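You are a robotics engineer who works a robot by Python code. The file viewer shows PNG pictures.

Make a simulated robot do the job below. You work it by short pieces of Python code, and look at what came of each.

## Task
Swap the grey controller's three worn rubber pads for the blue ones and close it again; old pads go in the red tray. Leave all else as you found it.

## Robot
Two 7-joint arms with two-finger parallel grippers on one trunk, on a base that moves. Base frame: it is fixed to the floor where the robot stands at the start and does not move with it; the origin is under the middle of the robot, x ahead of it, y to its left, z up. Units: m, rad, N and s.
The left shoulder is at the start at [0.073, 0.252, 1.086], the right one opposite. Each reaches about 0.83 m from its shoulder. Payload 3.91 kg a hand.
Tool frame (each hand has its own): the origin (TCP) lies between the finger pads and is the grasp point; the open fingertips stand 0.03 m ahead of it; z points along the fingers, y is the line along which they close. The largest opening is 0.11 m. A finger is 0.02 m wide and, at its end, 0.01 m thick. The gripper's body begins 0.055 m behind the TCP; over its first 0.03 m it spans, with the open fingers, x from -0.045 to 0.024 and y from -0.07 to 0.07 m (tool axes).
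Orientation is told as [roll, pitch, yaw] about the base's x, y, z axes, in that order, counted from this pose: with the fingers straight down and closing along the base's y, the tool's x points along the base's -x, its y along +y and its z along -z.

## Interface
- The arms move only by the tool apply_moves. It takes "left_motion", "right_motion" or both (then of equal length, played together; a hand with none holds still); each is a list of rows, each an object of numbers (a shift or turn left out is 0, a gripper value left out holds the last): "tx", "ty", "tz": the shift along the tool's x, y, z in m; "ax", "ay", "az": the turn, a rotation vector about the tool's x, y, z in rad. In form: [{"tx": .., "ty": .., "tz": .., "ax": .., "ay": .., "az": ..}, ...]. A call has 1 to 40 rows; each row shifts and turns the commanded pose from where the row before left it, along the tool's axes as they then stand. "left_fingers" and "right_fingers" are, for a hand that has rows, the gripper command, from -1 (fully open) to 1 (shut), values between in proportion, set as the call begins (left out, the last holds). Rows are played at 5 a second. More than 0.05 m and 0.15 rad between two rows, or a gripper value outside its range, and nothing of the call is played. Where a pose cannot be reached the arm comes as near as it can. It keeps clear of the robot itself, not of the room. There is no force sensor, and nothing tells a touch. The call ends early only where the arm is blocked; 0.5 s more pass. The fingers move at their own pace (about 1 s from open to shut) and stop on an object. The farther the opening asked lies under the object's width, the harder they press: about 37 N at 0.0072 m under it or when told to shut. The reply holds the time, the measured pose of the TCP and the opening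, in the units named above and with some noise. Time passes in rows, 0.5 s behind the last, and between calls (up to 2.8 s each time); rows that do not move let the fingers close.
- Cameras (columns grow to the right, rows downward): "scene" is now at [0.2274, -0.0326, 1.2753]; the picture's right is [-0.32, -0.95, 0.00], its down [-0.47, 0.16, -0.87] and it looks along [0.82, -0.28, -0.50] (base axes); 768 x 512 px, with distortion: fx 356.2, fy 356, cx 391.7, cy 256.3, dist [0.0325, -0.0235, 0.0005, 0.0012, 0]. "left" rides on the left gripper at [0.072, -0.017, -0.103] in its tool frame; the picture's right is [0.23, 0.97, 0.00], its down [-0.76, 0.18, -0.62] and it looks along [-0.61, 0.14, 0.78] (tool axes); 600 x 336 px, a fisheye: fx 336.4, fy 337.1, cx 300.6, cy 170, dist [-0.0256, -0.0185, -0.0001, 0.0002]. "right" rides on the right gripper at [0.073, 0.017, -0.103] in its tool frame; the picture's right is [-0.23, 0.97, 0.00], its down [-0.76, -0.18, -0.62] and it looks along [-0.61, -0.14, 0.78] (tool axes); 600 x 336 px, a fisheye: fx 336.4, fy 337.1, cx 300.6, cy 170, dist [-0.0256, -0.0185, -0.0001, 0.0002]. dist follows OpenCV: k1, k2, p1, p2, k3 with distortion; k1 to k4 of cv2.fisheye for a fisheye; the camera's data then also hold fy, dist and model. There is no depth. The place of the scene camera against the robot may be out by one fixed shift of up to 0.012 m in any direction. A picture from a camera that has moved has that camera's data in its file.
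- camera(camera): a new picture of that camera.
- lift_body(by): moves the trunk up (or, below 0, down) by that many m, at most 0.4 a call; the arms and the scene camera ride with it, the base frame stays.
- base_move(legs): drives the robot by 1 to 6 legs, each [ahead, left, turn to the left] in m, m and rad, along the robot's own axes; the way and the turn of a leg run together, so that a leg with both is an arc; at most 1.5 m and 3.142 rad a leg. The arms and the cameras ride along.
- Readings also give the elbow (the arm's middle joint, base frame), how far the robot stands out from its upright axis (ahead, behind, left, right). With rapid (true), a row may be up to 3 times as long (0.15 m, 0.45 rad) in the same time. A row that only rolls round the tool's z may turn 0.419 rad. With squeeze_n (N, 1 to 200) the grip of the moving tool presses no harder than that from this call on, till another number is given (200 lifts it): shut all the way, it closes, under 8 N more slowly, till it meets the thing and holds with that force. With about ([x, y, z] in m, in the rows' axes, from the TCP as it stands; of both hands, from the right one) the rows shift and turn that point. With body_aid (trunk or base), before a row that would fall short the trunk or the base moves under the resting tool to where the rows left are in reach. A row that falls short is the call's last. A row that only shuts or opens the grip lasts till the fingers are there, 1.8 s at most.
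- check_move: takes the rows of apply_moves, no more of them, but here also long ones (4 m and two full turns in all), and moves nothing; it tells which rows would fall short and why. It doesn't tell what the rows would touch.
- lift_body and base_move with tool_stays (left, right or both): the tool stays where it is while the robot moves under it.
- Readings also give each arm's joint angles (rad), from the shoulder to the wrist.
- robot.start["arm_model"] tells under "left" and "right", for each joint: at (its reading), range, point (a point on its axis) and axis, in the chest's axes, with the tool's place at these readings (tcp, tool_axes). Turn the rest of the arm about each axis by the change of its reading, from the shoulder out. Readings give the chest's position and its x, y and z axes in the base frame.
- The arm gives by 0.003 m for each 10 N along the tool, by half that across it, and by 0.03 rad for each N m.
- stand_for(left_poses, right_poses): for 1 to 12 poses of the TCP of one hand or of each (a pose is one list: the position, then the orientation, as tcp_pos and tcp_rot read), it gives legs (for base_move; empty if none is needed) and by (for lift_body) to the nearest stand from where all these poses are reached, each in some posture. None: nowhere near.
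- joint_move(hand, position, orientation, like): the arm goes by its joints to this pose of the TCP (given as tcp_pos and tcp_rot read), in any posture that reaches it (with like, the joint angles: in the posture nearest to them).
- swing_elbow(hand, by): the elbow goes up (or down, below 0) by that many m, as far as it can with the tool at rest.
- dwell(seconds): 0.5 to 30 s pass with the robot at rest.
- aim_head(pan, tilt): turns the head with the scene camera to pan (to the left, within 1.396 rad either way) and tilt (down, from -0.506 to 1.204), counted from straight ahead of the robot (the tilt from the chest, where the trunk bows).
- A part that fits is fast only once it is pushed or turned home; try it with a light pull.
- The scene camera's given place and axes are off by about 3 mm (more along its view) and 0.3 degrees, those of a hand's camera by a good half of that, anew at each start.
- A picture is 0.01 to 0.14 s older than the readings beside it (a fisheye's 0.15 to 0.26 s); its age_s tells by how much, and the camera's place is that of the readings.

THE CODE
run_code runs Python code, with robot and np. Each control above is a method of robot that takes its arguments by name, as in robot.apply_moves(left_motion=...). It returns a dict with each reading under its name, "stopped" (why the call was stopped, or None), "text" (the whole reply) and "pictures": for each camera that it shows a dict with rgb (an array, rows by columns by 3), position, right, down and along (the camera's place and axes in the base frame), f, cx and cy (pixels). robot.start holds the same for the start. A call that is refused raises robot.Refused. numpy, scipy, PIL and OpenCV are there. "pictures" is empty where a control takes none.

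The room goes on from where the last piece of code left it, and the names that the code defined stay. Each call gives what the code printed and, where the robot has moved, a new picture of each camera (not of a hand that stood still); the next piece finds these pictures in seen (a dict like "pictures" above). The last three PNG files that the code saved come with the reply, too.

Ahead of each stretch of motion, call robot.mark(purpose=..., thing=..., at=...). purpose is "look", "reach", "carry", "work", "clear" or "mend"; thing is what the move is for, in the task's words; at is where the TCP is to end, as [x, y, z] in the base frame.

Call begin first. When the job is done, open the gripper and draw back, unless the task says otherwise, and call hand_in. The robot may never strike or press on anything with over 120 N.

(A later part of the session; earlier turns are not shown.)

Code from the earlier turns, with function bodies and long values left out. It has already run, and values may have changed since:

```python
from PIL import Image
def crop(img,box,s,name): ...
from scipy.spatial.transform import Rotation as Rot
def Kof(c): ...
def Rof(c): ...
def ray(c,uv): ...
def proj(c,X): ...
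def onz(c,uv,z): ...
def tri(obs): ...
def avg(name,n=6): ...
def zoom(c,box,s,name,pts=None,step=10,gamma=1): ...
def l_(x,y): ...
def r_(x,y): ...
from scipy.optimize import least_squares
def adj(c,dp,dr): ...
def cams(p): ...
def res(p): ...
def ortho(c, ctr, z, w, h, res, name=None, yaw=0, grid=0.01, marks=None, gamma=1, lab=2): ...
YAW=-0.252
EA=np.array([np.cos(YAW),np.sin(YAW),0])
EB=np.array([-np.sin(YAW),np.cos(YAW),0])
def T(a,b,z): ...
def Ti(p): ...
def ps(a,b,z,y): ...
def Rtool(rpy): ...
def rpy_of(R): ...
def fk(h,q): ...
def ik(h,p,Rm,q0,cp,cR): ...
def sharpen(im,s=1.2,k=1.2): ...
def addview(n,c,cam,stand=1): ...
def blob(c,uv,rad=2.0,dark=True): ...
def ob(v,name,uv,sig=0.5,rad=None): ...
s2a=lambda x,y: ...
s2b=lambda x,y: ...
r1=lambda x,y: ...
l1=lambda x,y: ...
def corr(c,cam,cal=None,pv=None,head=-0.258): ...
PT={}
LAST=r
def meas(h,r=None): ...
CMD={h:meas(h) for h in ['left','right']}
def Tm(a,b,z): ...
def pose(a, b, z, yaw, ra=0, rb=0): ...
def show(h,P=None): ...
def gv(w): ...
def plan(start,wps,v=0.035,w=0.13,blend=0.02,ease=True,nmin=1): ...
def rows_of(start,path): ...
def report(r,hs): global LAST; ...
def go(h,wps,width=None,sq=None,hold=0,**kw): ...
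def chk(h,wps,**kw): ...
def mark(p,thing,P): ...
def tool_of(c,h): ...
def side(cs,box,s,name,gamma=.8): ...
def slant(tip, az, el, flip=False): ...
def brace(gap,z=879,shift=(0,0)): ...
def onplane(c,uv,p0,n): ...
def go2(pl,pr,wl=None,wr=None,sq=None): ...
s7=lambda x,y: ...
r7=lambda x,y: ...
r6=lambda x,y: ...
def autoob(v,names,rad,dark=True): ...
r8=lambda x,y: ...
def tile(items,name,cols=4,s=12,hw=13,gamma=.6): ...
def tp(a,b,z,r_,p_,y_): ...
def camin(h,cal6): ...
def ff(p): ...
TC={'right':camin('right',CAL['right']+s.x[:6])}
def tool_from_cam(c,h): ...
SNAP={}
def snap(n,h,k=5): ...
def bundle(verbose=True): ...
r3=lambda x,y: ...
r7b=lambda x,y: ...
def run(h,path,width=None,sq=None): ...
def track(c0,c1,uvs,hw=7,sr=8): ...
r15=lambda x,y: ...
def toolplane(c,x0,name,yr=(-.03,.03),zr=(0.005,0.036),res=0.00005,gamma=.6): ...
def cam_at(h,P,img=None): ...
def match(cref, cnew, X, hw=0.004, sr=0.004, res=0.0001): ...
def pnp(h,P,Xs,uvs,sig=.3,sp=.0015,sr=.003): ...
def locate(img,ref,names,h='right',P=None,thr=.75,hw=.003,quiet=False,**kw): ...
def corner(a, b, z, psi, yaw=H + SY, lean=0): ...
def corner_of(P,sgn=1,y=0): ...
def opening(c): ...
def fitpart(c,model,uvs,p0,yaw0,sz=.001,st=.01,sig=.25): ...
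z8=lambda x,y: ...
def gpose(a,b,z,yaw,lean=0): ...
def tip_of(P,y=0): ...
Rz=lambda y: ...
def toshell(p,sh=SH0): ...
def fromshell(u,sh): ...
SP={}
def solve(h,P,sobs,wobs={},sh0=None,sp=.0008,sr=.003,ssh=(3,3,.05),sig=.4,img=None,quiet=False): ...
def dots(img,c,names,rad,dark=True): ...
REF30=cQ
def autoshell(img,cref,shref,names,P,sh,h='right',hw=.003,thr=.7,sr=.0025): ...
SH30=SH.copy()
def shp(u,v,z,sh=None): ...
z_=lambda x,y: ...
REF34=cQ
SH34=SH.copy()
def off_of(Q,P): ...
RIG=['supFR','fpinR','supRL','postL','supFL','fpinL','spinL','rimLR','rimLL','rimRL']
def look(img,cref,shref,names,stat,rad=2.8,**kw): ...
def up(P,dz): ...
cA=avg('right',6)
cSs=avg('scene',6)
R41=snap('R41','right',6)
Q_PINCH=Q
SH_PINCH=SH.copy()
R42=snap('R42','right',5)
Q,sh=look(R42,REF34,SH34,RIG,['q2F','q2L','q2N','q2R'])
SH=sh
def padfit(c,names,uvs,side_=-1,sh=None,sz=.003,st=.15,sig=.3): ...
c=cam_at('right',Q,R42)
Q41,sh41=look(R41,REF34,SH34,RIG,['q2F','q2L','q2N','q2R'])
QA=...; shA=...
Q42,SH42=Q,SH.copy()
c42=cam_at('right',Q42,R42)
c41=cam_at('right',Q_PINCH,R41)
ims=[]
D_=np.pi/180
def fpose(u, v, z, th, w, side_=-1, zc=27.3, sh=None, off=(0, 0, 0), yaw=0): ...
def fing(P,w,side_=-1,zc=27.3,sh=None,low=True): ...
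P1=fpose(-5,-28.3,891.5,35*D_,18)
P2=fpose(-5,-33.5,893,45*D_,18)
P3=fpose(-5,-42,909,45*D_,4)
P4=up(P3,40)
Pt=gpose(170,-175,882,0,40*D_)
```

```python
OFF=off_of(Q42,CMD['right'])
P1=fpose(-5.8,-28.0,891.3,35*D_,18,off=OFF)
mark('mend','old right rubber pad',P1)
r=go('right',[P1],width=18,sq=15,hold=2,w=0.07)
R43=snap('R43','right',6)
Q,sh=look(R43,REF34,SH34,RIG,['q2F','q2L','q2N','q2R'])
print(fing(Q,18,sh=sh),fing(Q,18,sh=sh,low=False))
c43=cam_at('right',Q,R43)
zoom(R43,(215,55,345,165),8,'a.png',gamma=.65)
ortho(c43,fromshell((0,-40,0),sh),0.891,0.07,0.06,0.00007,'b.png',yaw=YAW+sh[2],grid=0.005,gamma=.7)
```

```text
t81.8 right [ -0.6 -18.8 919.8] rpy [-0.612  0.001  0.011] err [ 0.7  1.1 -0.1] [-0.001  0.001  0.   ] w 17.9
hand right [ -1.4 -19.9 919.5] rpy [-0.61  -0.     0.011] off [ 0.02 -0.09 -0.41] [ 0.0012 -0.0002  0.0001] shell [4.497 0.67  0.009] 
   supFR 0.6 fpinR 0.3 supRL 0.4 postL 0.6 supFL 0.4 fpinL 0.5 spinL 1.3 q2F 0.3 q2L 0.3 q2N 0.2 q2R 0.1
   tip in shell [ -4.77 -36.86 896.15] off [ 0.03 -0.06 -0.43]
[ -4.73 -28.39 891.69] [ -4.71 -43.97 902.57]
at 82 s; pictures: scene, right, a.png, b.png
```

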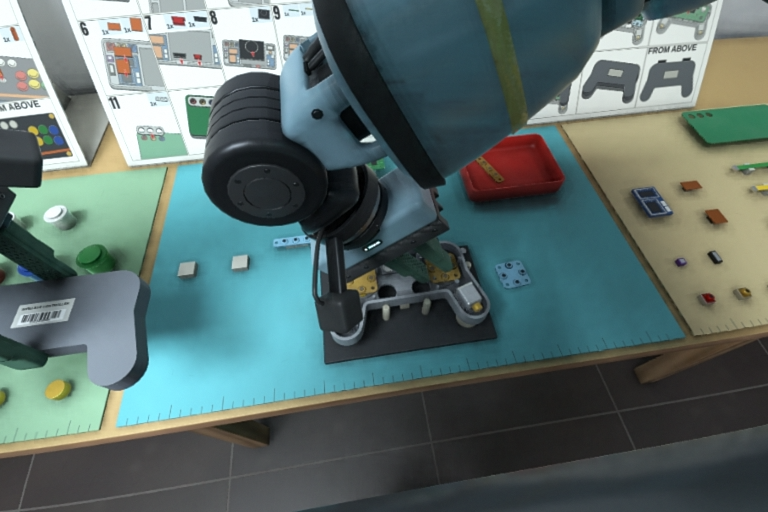

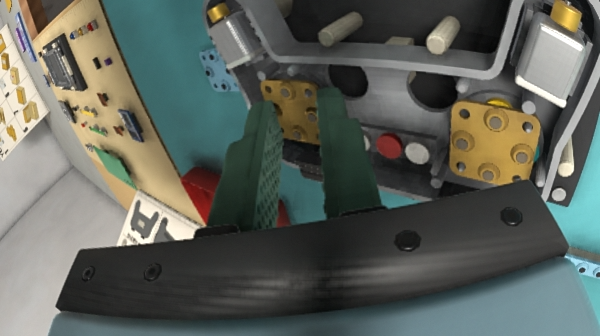

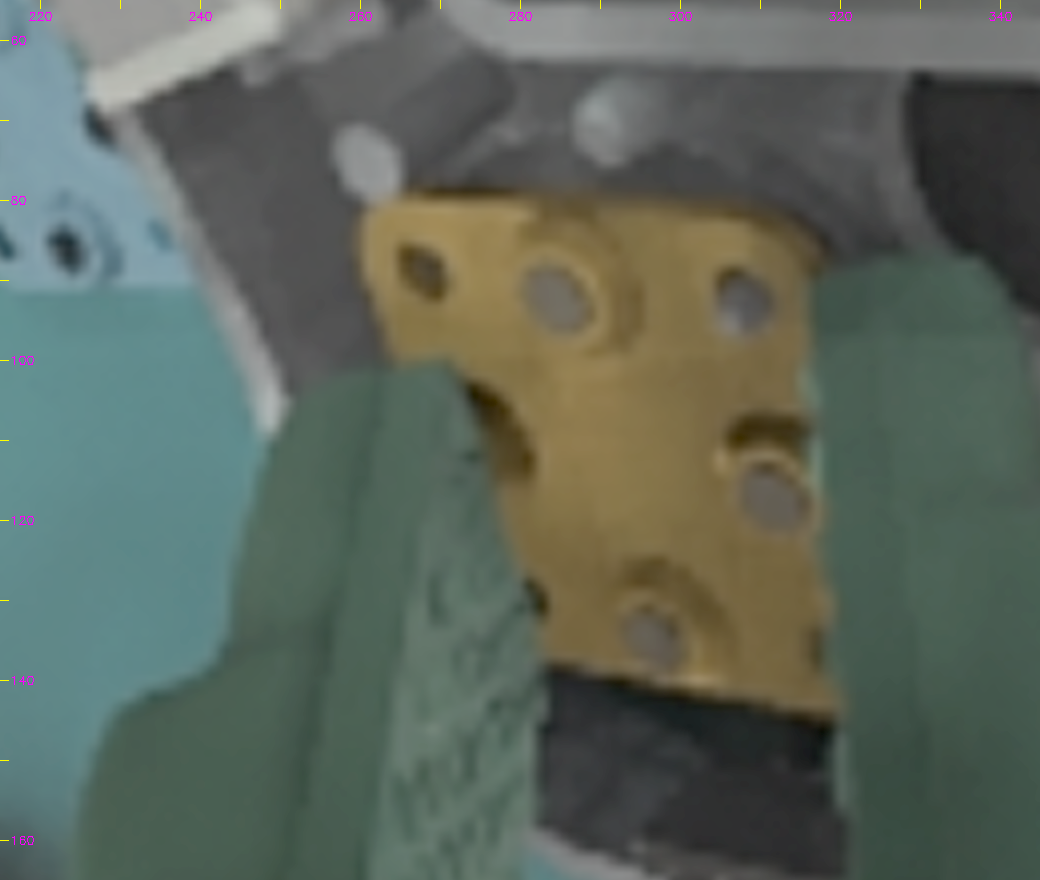

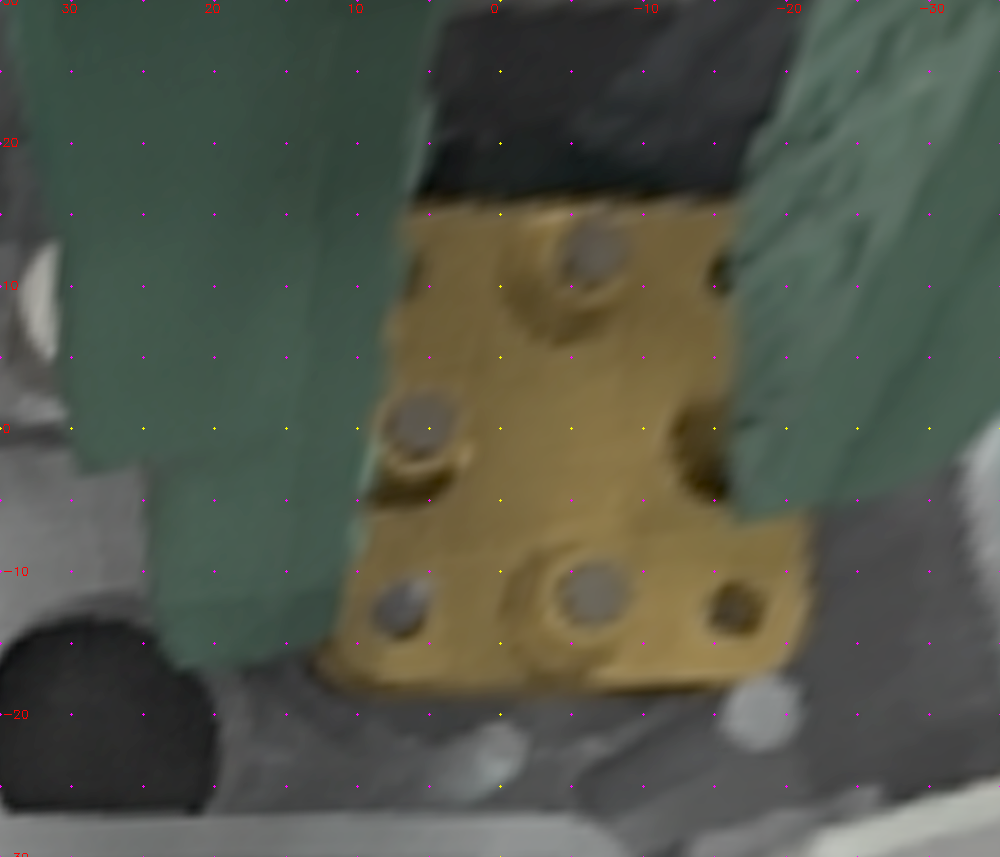

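```python
Q43,SH43=Q,sh.copy()
uv43={'N':(284.5,92.3),'L':(311.7,116.8),'F':(296.6,134.4),'hNR':(267.9,89.1),'hNL':(308.1,92.5)}
padfit(c43,list(uv43),list(uv43.values()),sh=SH43)
padfit(c41,['hNR','L','hNL','R'],[(247,103.3),(298,126.3),(293,101.8),(251.5,127)],sh=SH_PINCH)
padfit(c42,['hNR','R','hNL'],[(248.3,98.3),(254.6,120.8),(292.3,96.7)],sh=SH42)
# pad resting on its outer edge, for several tilts
def padpts(phi,du=0,dv=0,roll=0,side_=-1):
    M={'F':(12,0,3.6),'L':(0,12,3.6),'N':(-12,0,3.6),'R':(0,-12,3.6),'hNR':(-12,-12,2),'hNL':(-12,12,2),'c1':(-17,13,2),'c2':(-17,-13,2),'c3':(-17,13,0),'c4':(-17,-13,0)}
    out={}
    for k,m in M.items():
        q=np.array(m,float)-np.array([0,17*side_,0]);q=Rot.from_rotvec([-side_*phi,roll,0]).apply(q)
        out[k]=q+np.array([du,62.9*side_+dv,887.5])
    return out
for phi in (0,.06,.12,.18,.24):
    pp=padpts(phi,dv=-.6);print(phi,{k:proj(c42,fromshell(v,SH42)).round(1).tolist() for k,v in pp.items() if k in('hNR','R','N','hNL','c1')})
```

```text
pad in shell [  1.32 -47.91 889.37] yaw -0.003 tilt about a,b [-0.018 -0.005] res [0.47 0.13 0.07 0.19 0.1 ]
pad in shell [  1.85 -47.79 887.79] yaw -0.028 tilt about a,b [-0.036 -0.038] res [0.45 0.45 0.45 0.43]
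pad in shell [  0.7  -47.41 891.32] yaw 0.013 tilt about a,b [0.048 0.021] res [0.02 0.02 0.01]
0 {'N': [269.8, 97.3], 'R': [255.3, 119.7], 'hNR': [249.4, 96.9], 'hNL': [294.9, 94.5], 'c1': [294.3, 84.4]}
0.06 {'N': [268.4, 98.4], 'R': [254.6, 120.0], 'hNR': [248.9, 97.2], 'hNL': [293.1, 96.4], 'c1': [292.4, 86.3]}
0.12 {'N': [266.9, 99.5], 'R': [254.0, 120.4], 'hNR': [248.3, 97.5], 'hNL': [291.1, 98.3], 'c1': [290.3, 88.3]}
0.18 {'N': [265.3, 100.6], 'R': [253.3, 120.7], 'hNR': [247.8, 97.8], 'hNL': [288.9, 100.3], 'c1': [287.9, 90.2]}
0.24 {'N': [263.6, 101.7], 'R': [252.6, 121.0], 'hNR': [247.2, 98.1], 'hNL': [286.4, 102.2], 'c1': [285.3, 92.2]}
at 82 s; pictures: none, as the robot has not moved
```

```python
SH=SH43;OFF=np.array([-.1,-.1,-.7])
Pa=fpose(-5.6,-28.0,889,28*D_,18,off=OFF);Pb=fpose(-5.6,-28.2,885.7,25*D_,18,off=OFF)
mark('reach','old right rubber pad',Pb)
r=go('right',[Pa,Pb],hold=2,w=0.07,v=.004,blend=.002,ease=False)
R44=snap('R44','right',6)
Q,sh=look(R44,REF34,SH34,RIG,['q2F','q2L','q2N','q2R'])
print(fing(Q,18,sh=sh),fing(Q,18,sh=sh,low=False))
c44=cam_at('right',Q,R44)
zoom(R44,(215,65,345,175),8,'a.png',gamma=.65)
ortho(c44,fromshell((0,-40,0),sh),0.891,0.07,0.06,0.00007,'b.png',yaw=YAW+sh[2],grid=0.005,gamma=.7)
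```

```text
t82.9 right [ -1.5 -24.3 915.3] rpy [-0.437  0.001  0.012] err [0.6 0.2 0.1] [-0.001  0.001  0.003] w 17.8
hand right [ -1.7 -25.3 914.8] rpy [-0.438 -0.001  0.01 ] off [ 0.35 -0.72 -0.39] [-0.0018 -0.0011  0.0006] shell [ 5.037 -0.069  0.008] 
   supFR 0.1 fpinR 0.5 supRL 0.3 postL 0.3 supFL 0.4 fpinL 0.8 spinL 0.5 rimLR 3.0 q2F 0.1 q2L 0.2 q2N 0.3 q2R 0.1
   tip in shell [ -5.67 -37.25 888.96] off [ 0.38 -0.77 -0.36]
[ -5.63 -28.14 886.02] [ -5.61 -45.35 894.08]
at 83 s; pictures: scene, right, a.png, b.png
```

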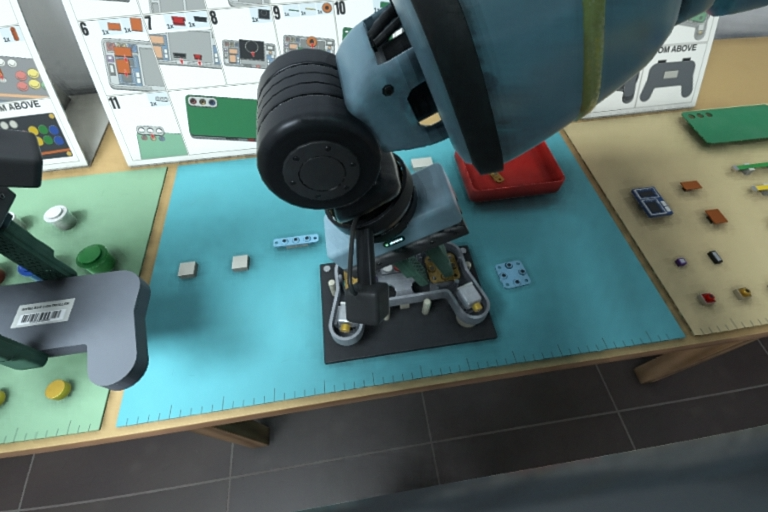

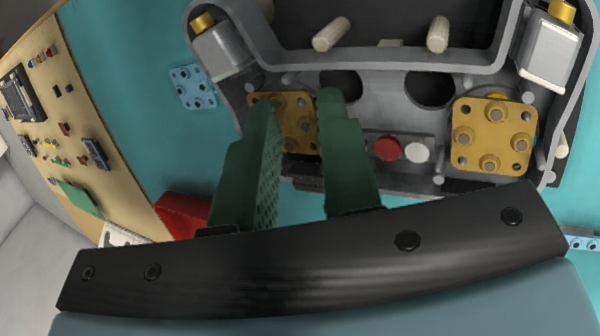

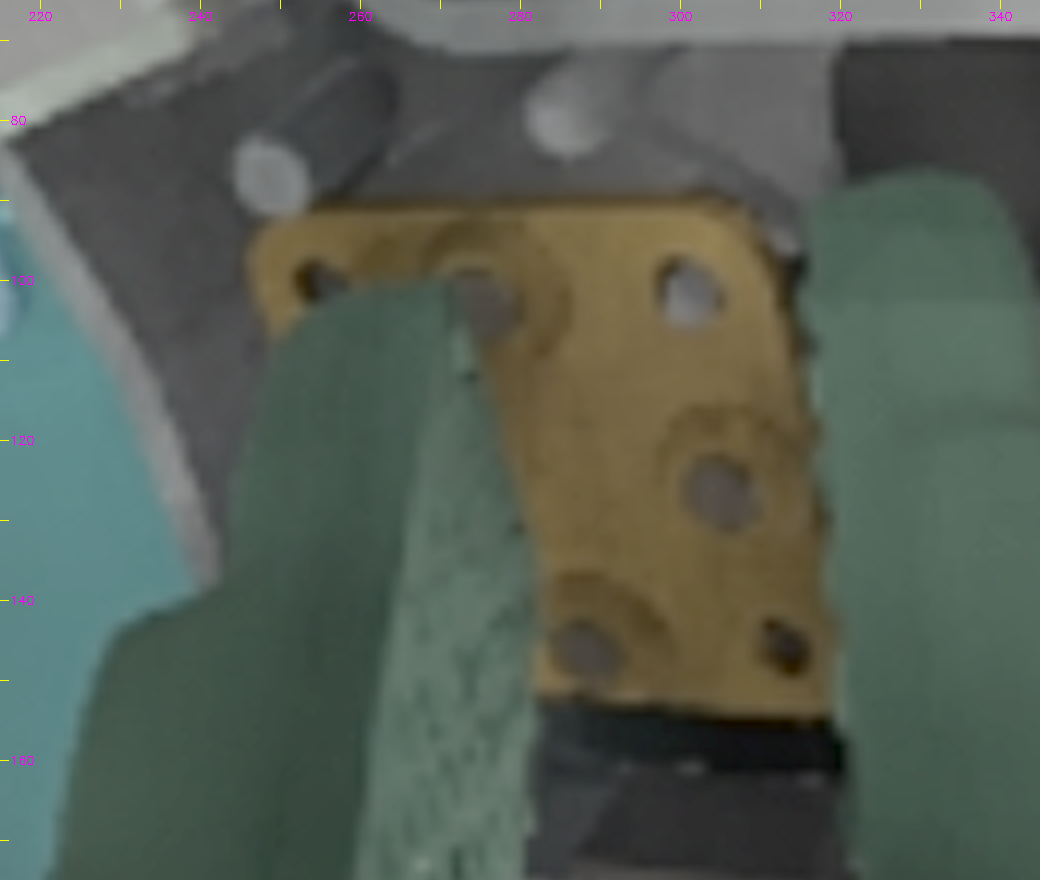

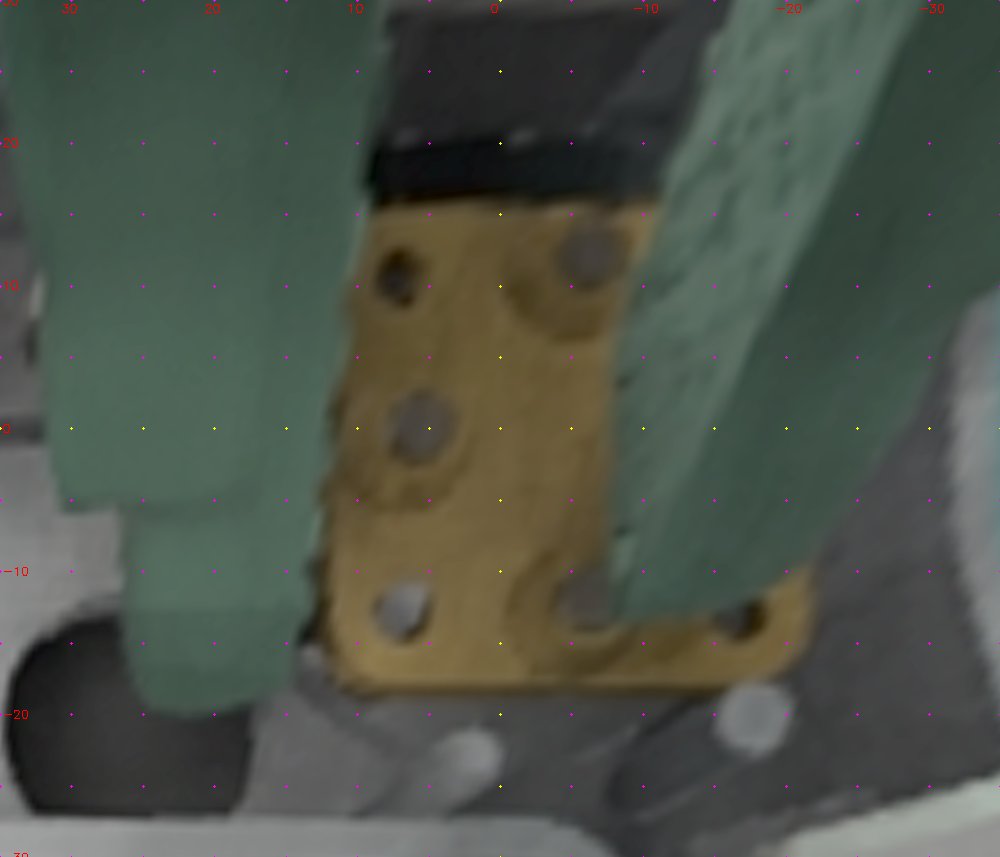

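```python
SH=sh.copy();OFF=off_of(Q,CMD['right'])
def epose(v,z,th,w,d,u=-5.6,**k): return fpose(u,v,z,th*D_,w,zc=27.3-d,off=OFF,**k)
path=[fpose(-5.6,-29.6,885.7,25*D_,18,off=OFF),fpose(-5.6,-30.9,885.7,25*D_,18,off=OFF),
      epose(-30.5,888.6,27,18,2),epose(-30.8,890.2,32,18,2),epose(-31.2,892.2,38,18,2),epose(-31.7,894.4,43,18,2),epose(-32.0,895.4,45,18,2)]
mark('work','old right rubber pad',path[-1])
r=run('right',path+[path[-1]]*2)
R45=snap('R45','right',6)
Q,sh=look(R45,REF34,SH34,RIG,[])
print(fing(Q,18,sh=sh),fing(Q,18,sh=sh,low=False))
c45=cam_at('right',Q,R45)
zoom(R45,(215,55,345,165),8,'a.png',gamma=.65)
cS=avg('scene',8);zoom(cS,(390,230,480,300),12,'b.png',gamma=.8)
```

```text
t84.9 right [ -3.  -17.8 919.3] rpy [-0.775 -0.002  0.011] err [-0.9  2.4 -1.1] [ 0.01  -0.002  0.003] w 18.4
hand right [ -2.  -20.2 920.5] rpy [-0.786 -0.     0.008] off [0.08 0.   0.15] [-0.0001 -0.0001  0.0001] shell [ 3.881 -0.104 -0.027] 
   rimLL 0.0 rimRL 0.0
   tip in shell [ -3.35 -40.33 900.37] off [ 0.09 -0.    0.16]
[ -3.57 -32.76 894.5 ] [ -3.09 -46.19 907.94]
at 85 s; pictures: scene, right, a.png, b.png
```

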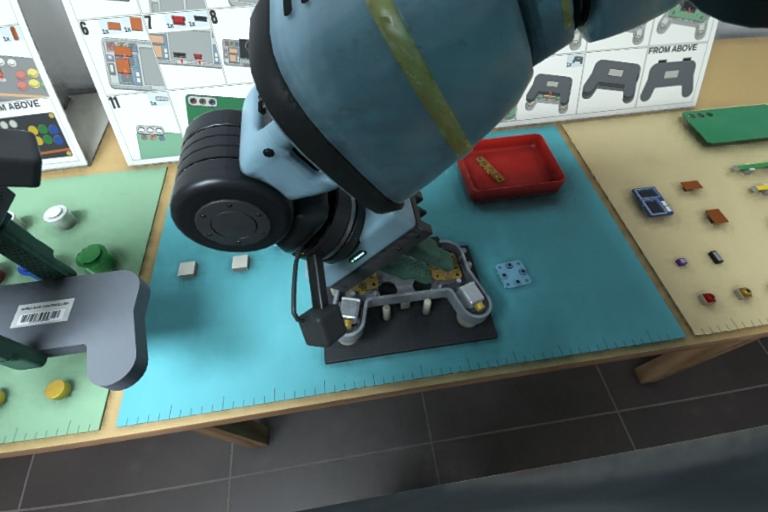

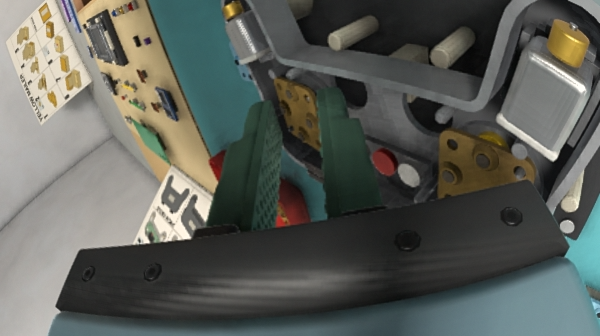

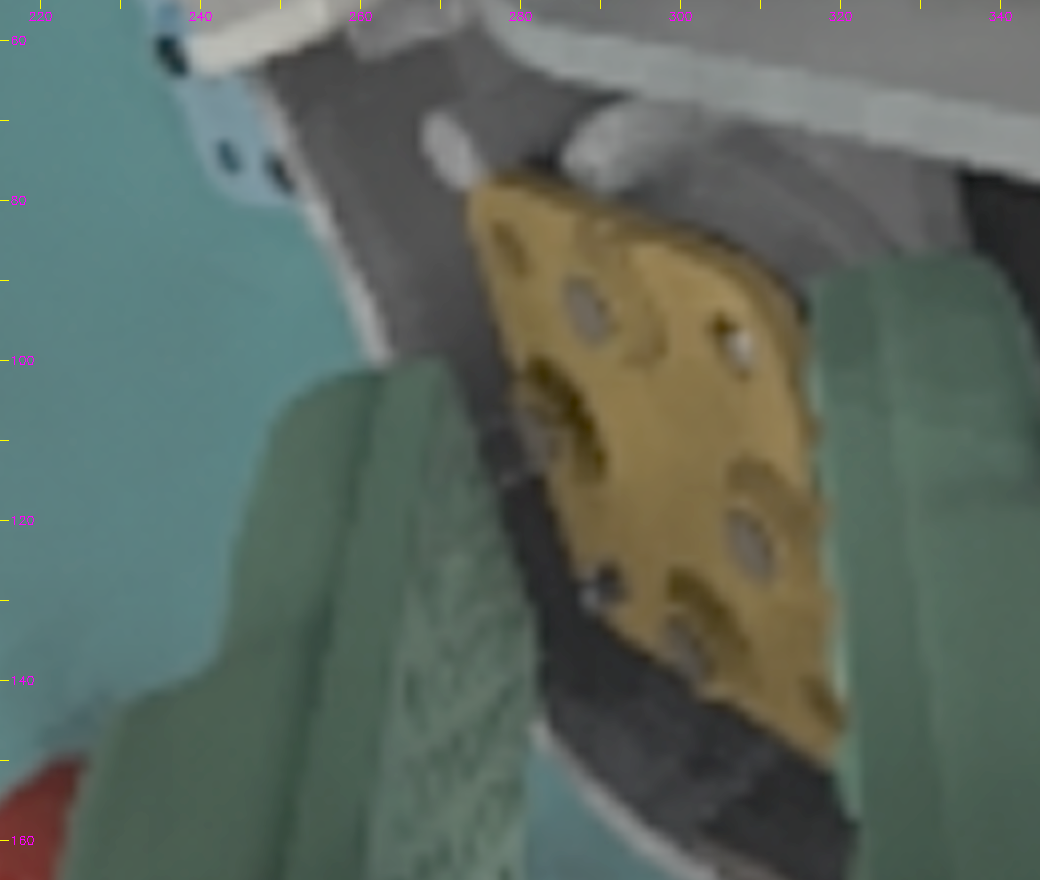

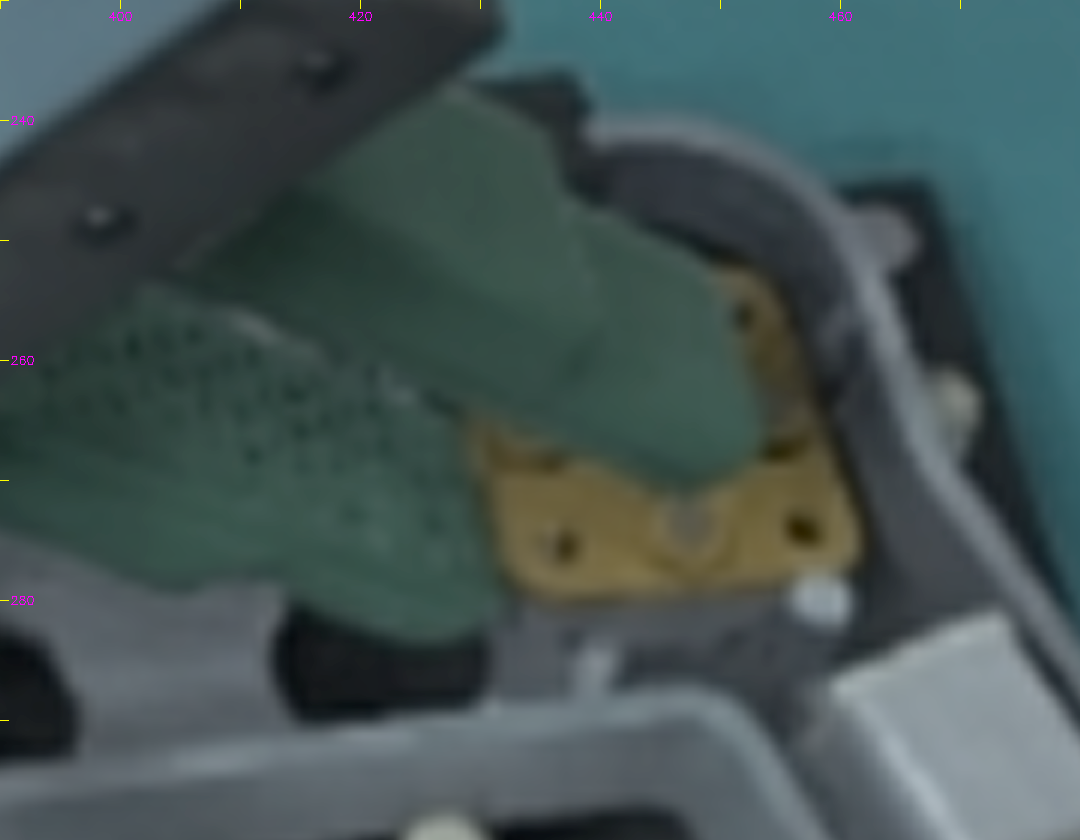

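```python
cS=avg('scene',8);R46=snap('R46','right',6)
side([cSs,cS],(310,230,510,370),5,'a.png')
Image.fromarray((255*(R46['rgb']/255.)**.7).astype(np.uint8)).resize((1500,840),Image.BICUBIC).save('b.png')
print(track(R45,R46,[(545,85),(482,160),(290,95),(385,160)],hw=9))
```

```text
[[-0.0416 -0.0124  0.9281]
 [ 0.0003 -0.0005  0.9984]
 [-0.002   0.0143  0.9992]
 [ 0.0019  0.0026  0.9997]]
at 85 s; pictures: a.png, b.png
```

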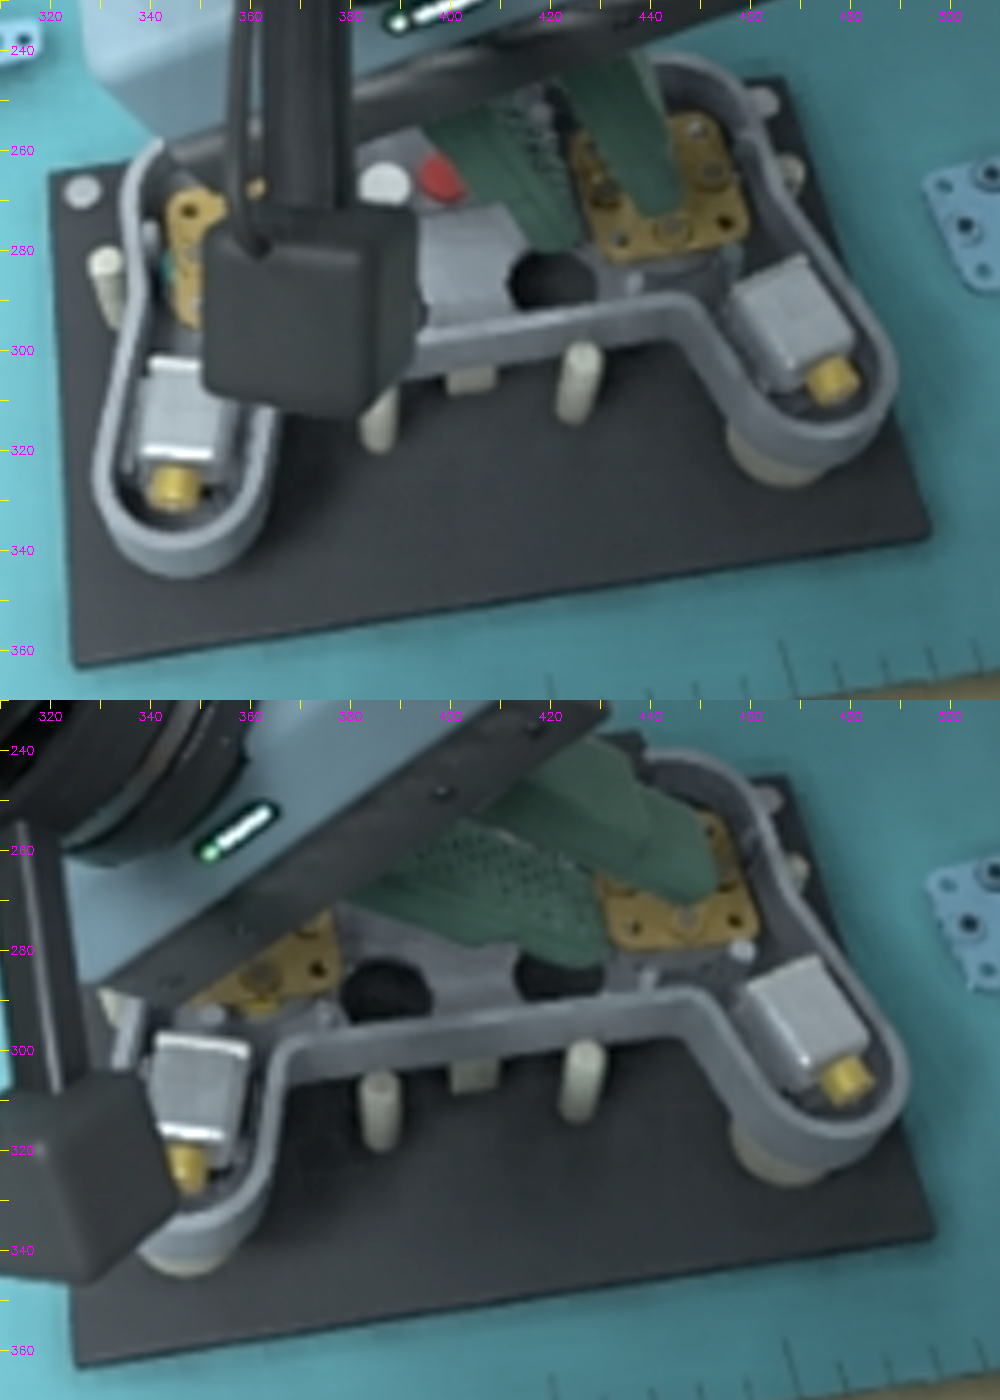

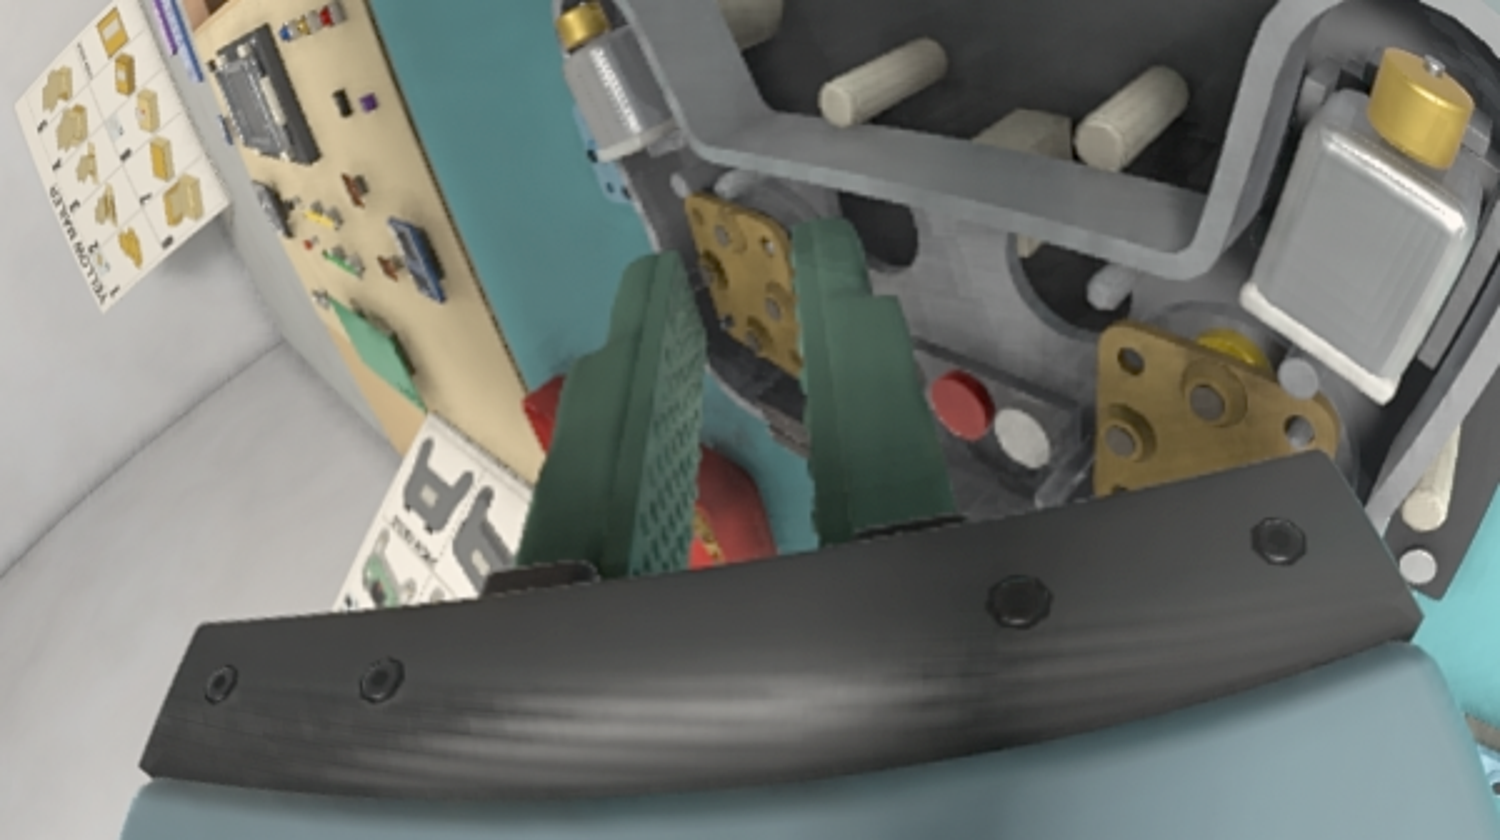

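```python
zoom(R46,(420,95,590,240),7,'a.png',gamma=.65)
zoom(R46,(250,55,335,160),11,'b.png',gamma=.6)
print({k:np.round(Ti(v)*1000,1).tolist() for k,v in PT.items() if k.startswith(('peg','screw','plate','blk'))})
c46=cam_at('right',CMD['right'],R46)
print({k:proj(c46,v).round(1).tolist() for k,v in PT.items() if k.startswith(('peg','screw','plate','blk','q2'))})
print({k:proj(c46,fromshell(SP[k],SH)).round(1).tolist() for k in ('supFR','fpinR','fpinL','supFL','pLNL','oLN','oLR','postL','supRL','spinL','pRNL','pRFR','spinR')})
```

```text
{'blk1': [68.5, 250.1, 862.9], 'blk2': [67.7, 188.3, 863.4], 'blk3': [200.5, -65.2, 863.1], 'plate BL': [50.4, 93.4, 859.0], 'plate FL': [-70.3, 94.0, 857.6], 'plate FR': [-72.0, -90.8, 859.4], 'screw': [42.3, 85.0, 861.5], 'plate BR': [48.6, -92.3, 859.5], 'screwR': [40.7, -83.2, 862.0], 'pegFR': [-31.8, -20.6, 887.7], 'pegR': [4.5, -74.6, 887.7]}
{'blk1': [698.0, 335.8], 'blk2': [668.8, 319.4], 'blk3': [355.8, 274.1], 'plate BL': [580.5, 241.8], 'plate FL': [643.2, -19.7], 'plate FR': [257.8, -46.7], 'q2F': [254.0, 75.4], 'q2L': [258.2, 60.8], 'q2N': [243.1, 45.6], 'q2R': [239.9, 60.5], 'screw': [572.1, 228.3], 'plate BR': [303.7, 129.5], 'screwR': [308.2, 124.8], 'pegFR': [338.3, 40.1], 'pegR': [273.1, 96.9], 'q2h': [264.6, 73.6]}
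{'supFR': [278.7, 70.8], 'fpinR': [300.6, 71.2], 'fpinL': [464.0, 107.0], 'supFL': [536.1, 134.3], 'pLNL': [535.3, 156.9], 'oLN': [501.9, 146.4], 'oLR': [466.6, 163.9], 'postL': [434.4, 189.0], 'supRL': [438.9, 199.2], 'spinL': [540.9, 218.3], 'pRNL': [320.8, 93.7], 'pRFR': [296.2, 126.6], 'spinR': [270.9, 117.6]}
at 85 s; pictures: a.png, b.png
```

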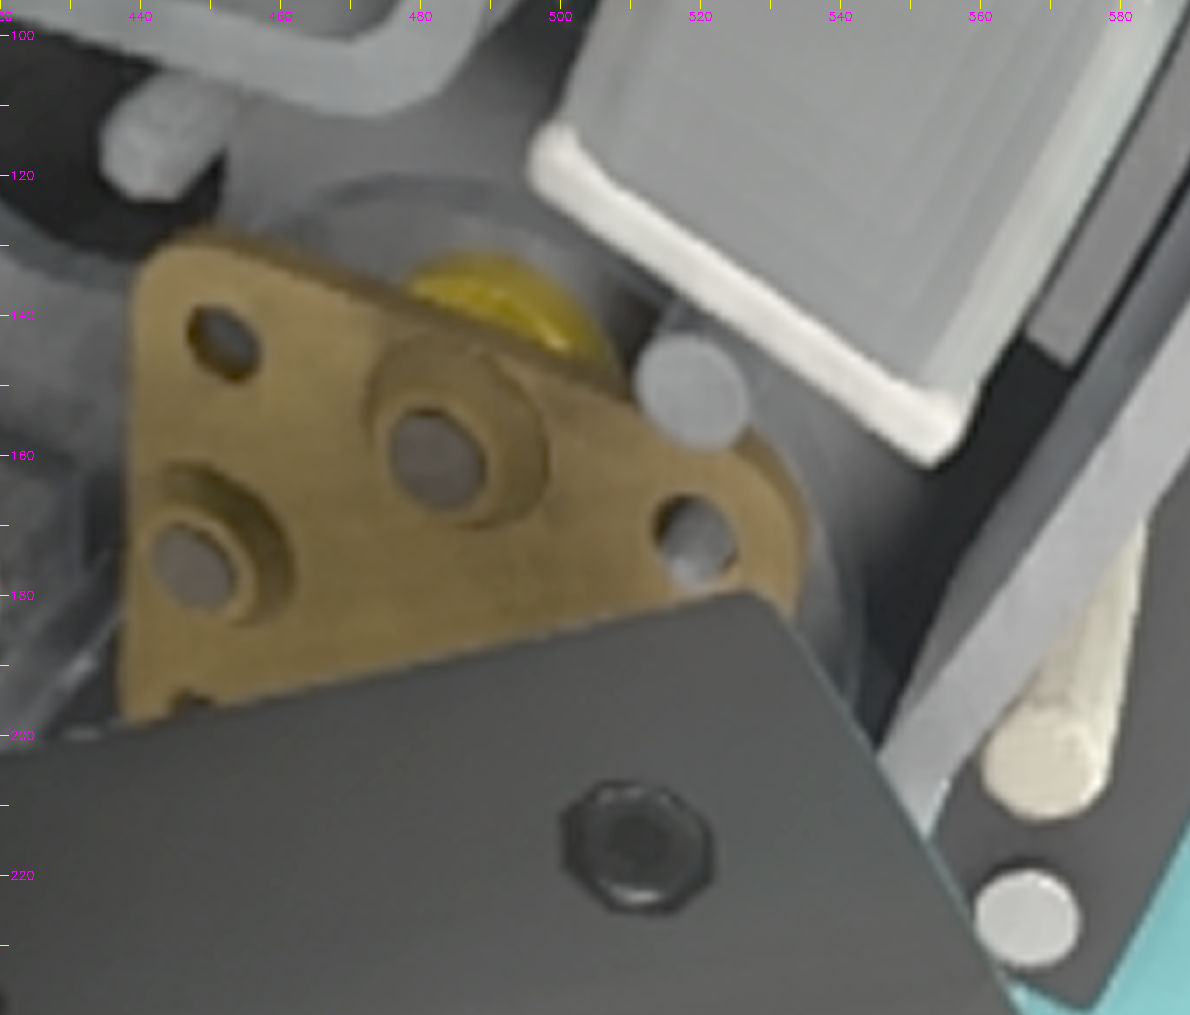

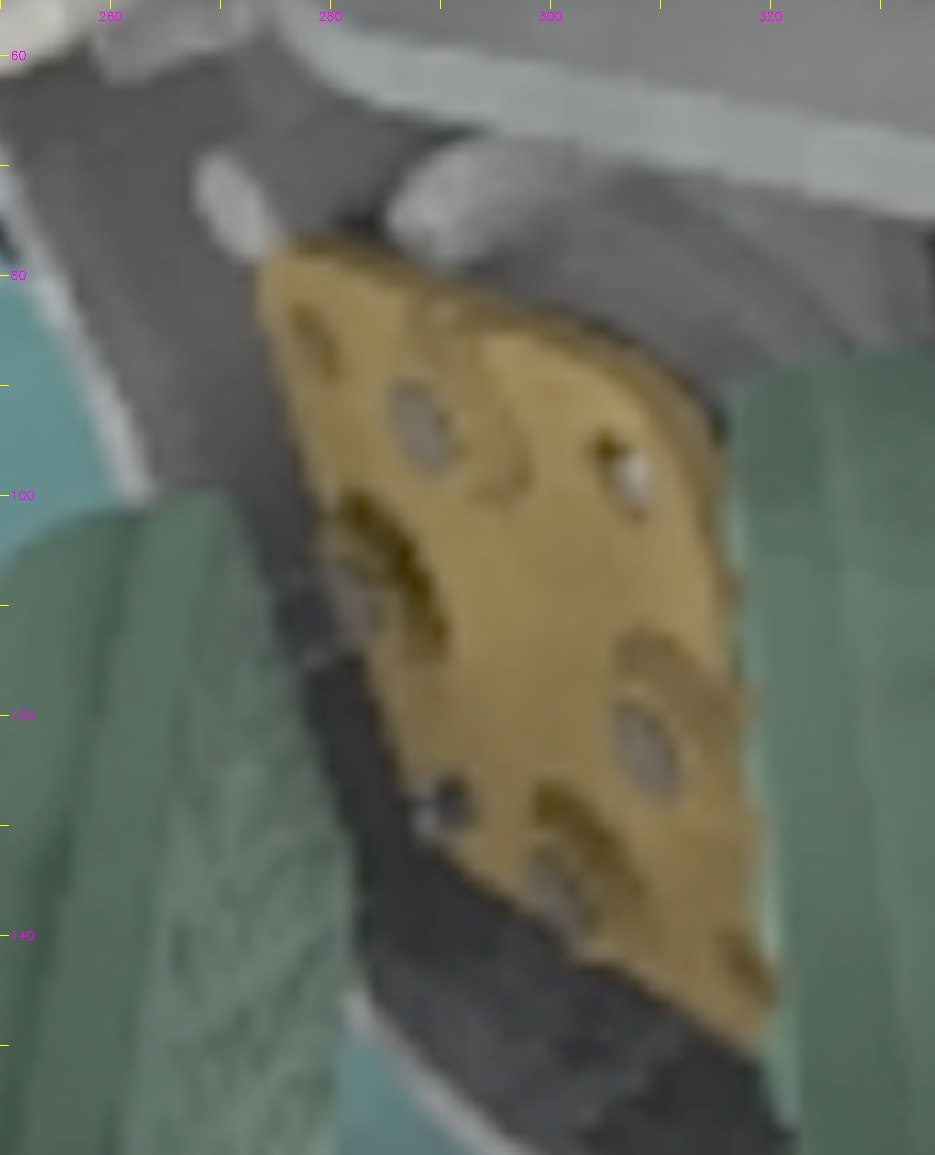

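```python
SP2=dict(SP);SP2['oLN']=(-12.8,45.9,891.1);SP2['oLR']=(-.8,33.9,891.1)
sobs={'supFR':(271.3,73.8),'fpinR':(288.3,75.3),'fpinL':(439.8,118),'supFL':(518.8,151),'pLNL':(518.8,174.5),'oLN':(482.3,160.8),'oLR':(447.7,175.8),'pRFR':(289,129.5)}
wobs={'screw':(566.7,226),'pegFR':(835/2.5,105/2.5),'q2F':(250,76.5),'q2R':(236,61.5)}
P=CMD['right'];C0=fromshell((0,0,890),SH)
def mk(p):
    Q=(P[0]+p[:3],Rot.from_rotvec(p[3:6]).as_matrix()@P[1]);Rs=Rot.from_rotvec(p[9:12]).as_matrix()
    return Q,(lambda u:C0+p[6:9]+Rs@(fromshell(u,SH)-C0)),Rs
def ff(p):
    Q,X,_=mk(p);c=cam_at('right',Q)
    e=proj(c,np.array([X(SP2[k]) for k in sobs]+[PT[k] for k in wobs]))-np.array(list(sobs.values())+list(wobs.values()))
    return np.r_[e.ravel()/.6,p[:3]/.0015,p[3:6]/.01]
s=least_squares(ff,np.zeros(12),x_scale=.001,loss='soft_l1');Q46,X46,Rs=mk(s.x)
print(show('right',Q46),off_of(Q46,P),s.x[3:6]@EA,'res',np.round(np.linalg.norm(s.fun[:24].reshape(-1,2),axis=1)*.6,1))
print('shell shift',np.round(np.array([s.x[6:9]@EA,s.x[6:9]@EB,s.x[8]])*1000,1),'rot',np.round([s.x[9:12]@EA,s.x[9:12]@EB,s.x[11]],3))
for n,u in dict(Lbot=(4,71,878),Rbot=(4,-71,878),spinL=SP['spinL'],Lrim=(4,71,894.7),hL=(-60,60,878),hR=(-60,-60,878),rear=(30,0,878)).items():
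    x=X46(u);print(n,np.round(Ti(x)*1000,1),'in tool',np.round(Q46[1].T@(x-Q46[0])*1000,1))
inv=lambda x:toshell(C0+Rs.T@(x-C0-s.x[6:9]),SH)
c46=cam_at('right',Q46,R46)
M={'F':(12,0,0),'L':(0,12,0),'N':(-12,0,0),'R':(0,-12,0),'hFL':(12,12,-1.6),'hNR':(-12,-12,-1.6),'hFR':(12,-12,-1.6),'hNL':(-12,12,-1.6)}
ob={'N':(288.2,94),'L':(308.8,123.2),'F':(300.3,135.8),'hNR':(278.6,86.3),'hNL':(306.5,98),'hFL':(317.6,142.5)}
def pp(p,k): return X46(np.array([0,-45.9,891.1])+p[:3]+Rot.from_rotvec(p[3:]).apply(M[k]))
f2=lambda p:np.r_[((proj(c46,np.array([pp(p,k) for k in ob]))-np.array(list(ob.values())))/.4).ravel(),p[:2]/.8,(p[2]-17*p[3])/.5]
s2=least_squares(f2,np.zeros(6));print('pad rel',s2.x.round(3),s2.fun.round(1))
for y in (9.7,):
    print('finger tip in tipped shell',[inv(Q46[0]+Q46[1]@np.array([x,y/1000,.0273])).round(1) for x in (-.011,-.0013,.0087)])
E=X46(np.array([0,-45.9,891.1])+s2.x[:3]+Rot.from_rotvec(s2.x[3:]).apply((0,17,-3.6)));print('edge in tool',np.round(Q46[1].T@(E-Q46[0])*1000,1),inv(E))
```

```text
right [ -3.  -18.2 920.2] rpy [-0.772 -0.     0.013] [-0.79  2.22 -0.4 ] 0.013509712444403606 res [0.2 0.4 0.2 0.6 0.7 1.6 0.3 0.2 0.1 0.1 0.2 0.2]
shell shift [-0.7 -0.4  7.5] rot [ 0.092 -0.022  0.012]
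Lbot [  7.   71.4 892.2] in tool [-11.1  83.7 -42.3]
Rbot [ 10.1 -70.  879.2] in tool [-12.4  -8.5  65.6]
spinL [  6.7  64.9 911.9] in tool [-10.7  65.3 -51.9]
Lrim [  6.7  69.9 908.8] in tool [-10.7  71.  -53.2]
hL [-56.7  59.2 889.7] in tool [ 52.8  77.3 -32.6]
hR [-54.1 -60.3 878.7] in tool [51.7 -0.7 58.6]
rear [ 34.5   1.2 886.3] in tool [-37.7  37.3  11.1]
pad rel [-0.702 -0.588  0.995  0.094  0.023 -0.008] [ 0.6 -1.7  1.2 -0.3  0.4  0.5 -1.4  0.1 -0.7  0.7 -0.3  1.2 -0.9 -0.7 -1.2]
finger tip in tipped shell [array([  3.2, -30. , 889. ]), array([ -6.5, -29.9, 889.3]), array([-16.5, -29.8, 889.5])]
edge in tool [-7.1  9.4 26.1] [ -0.6249 -29.2249 890.1064]
at 85 s; pictures: none, as the robot has not moved
```

```python
def rot_about(P,X,rv,dp=np.zeros(3)):
    Rr=Rot.from_rotvec(rv).as_matrix();return (X+Rr@(P[0]-X)+dp,Rr@P[1])
piv=X46((4,-71.5,887.7));rv=-(0.088*EA-0.02*EB)
dz=np.array([0,0,0.8877-piv[2]])
P0=CMD['right']
pathA=[rot_about(P0,piv,rv*f,dz*f+EB*.0006*f) for f in (.12,.32,.56,.8,.94,1)]
print(np.round(Ti(piv)*1000,1),[fing(p,18).tolist() for p in (P0,pathA[-1])],show('right',pathA[-1]))
print(robot.check_move(right_motion=rows_of(P0,pathA))['text'])
```

```text
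[  9.9 -71.4 888.8] [[-5.97, -32.64, 894.35], [-5.89, -31.69, 890.05]] right [ -1.5 -17.  914.9] rpy [-0.873  0.021  0.007]
every row is in reach
at 85 s; pictures: scene
```

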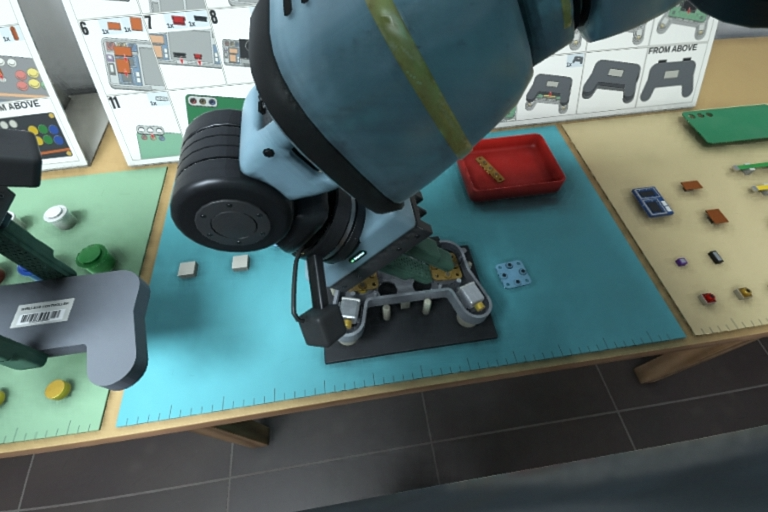

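```python
mark('mend','front shell of the grey controller',pathA[-1])
r=run('right',pathA+[pathA[-1]]*2)
R47=snap('R47','right',6);cS=avg('scene',8)
side([cSs,cS],(310,230,510,370),5,'a.png')
side([R46,R47],(250,55,335,160),8,'b.png',gamma=.6)
side([R46,R47],(420,95,590,240),5,'c.png',gamma=.6)
```

```text
t86.6 right [ -2.1 -16.  915.7] rpy [-0.874  0.016  0.009] err [-0.6  1.   0.8] [-0.001 -0.005  0.002] w 17.2
at 87 s; pictures: scene, right, a.png, b.png, c.png
```

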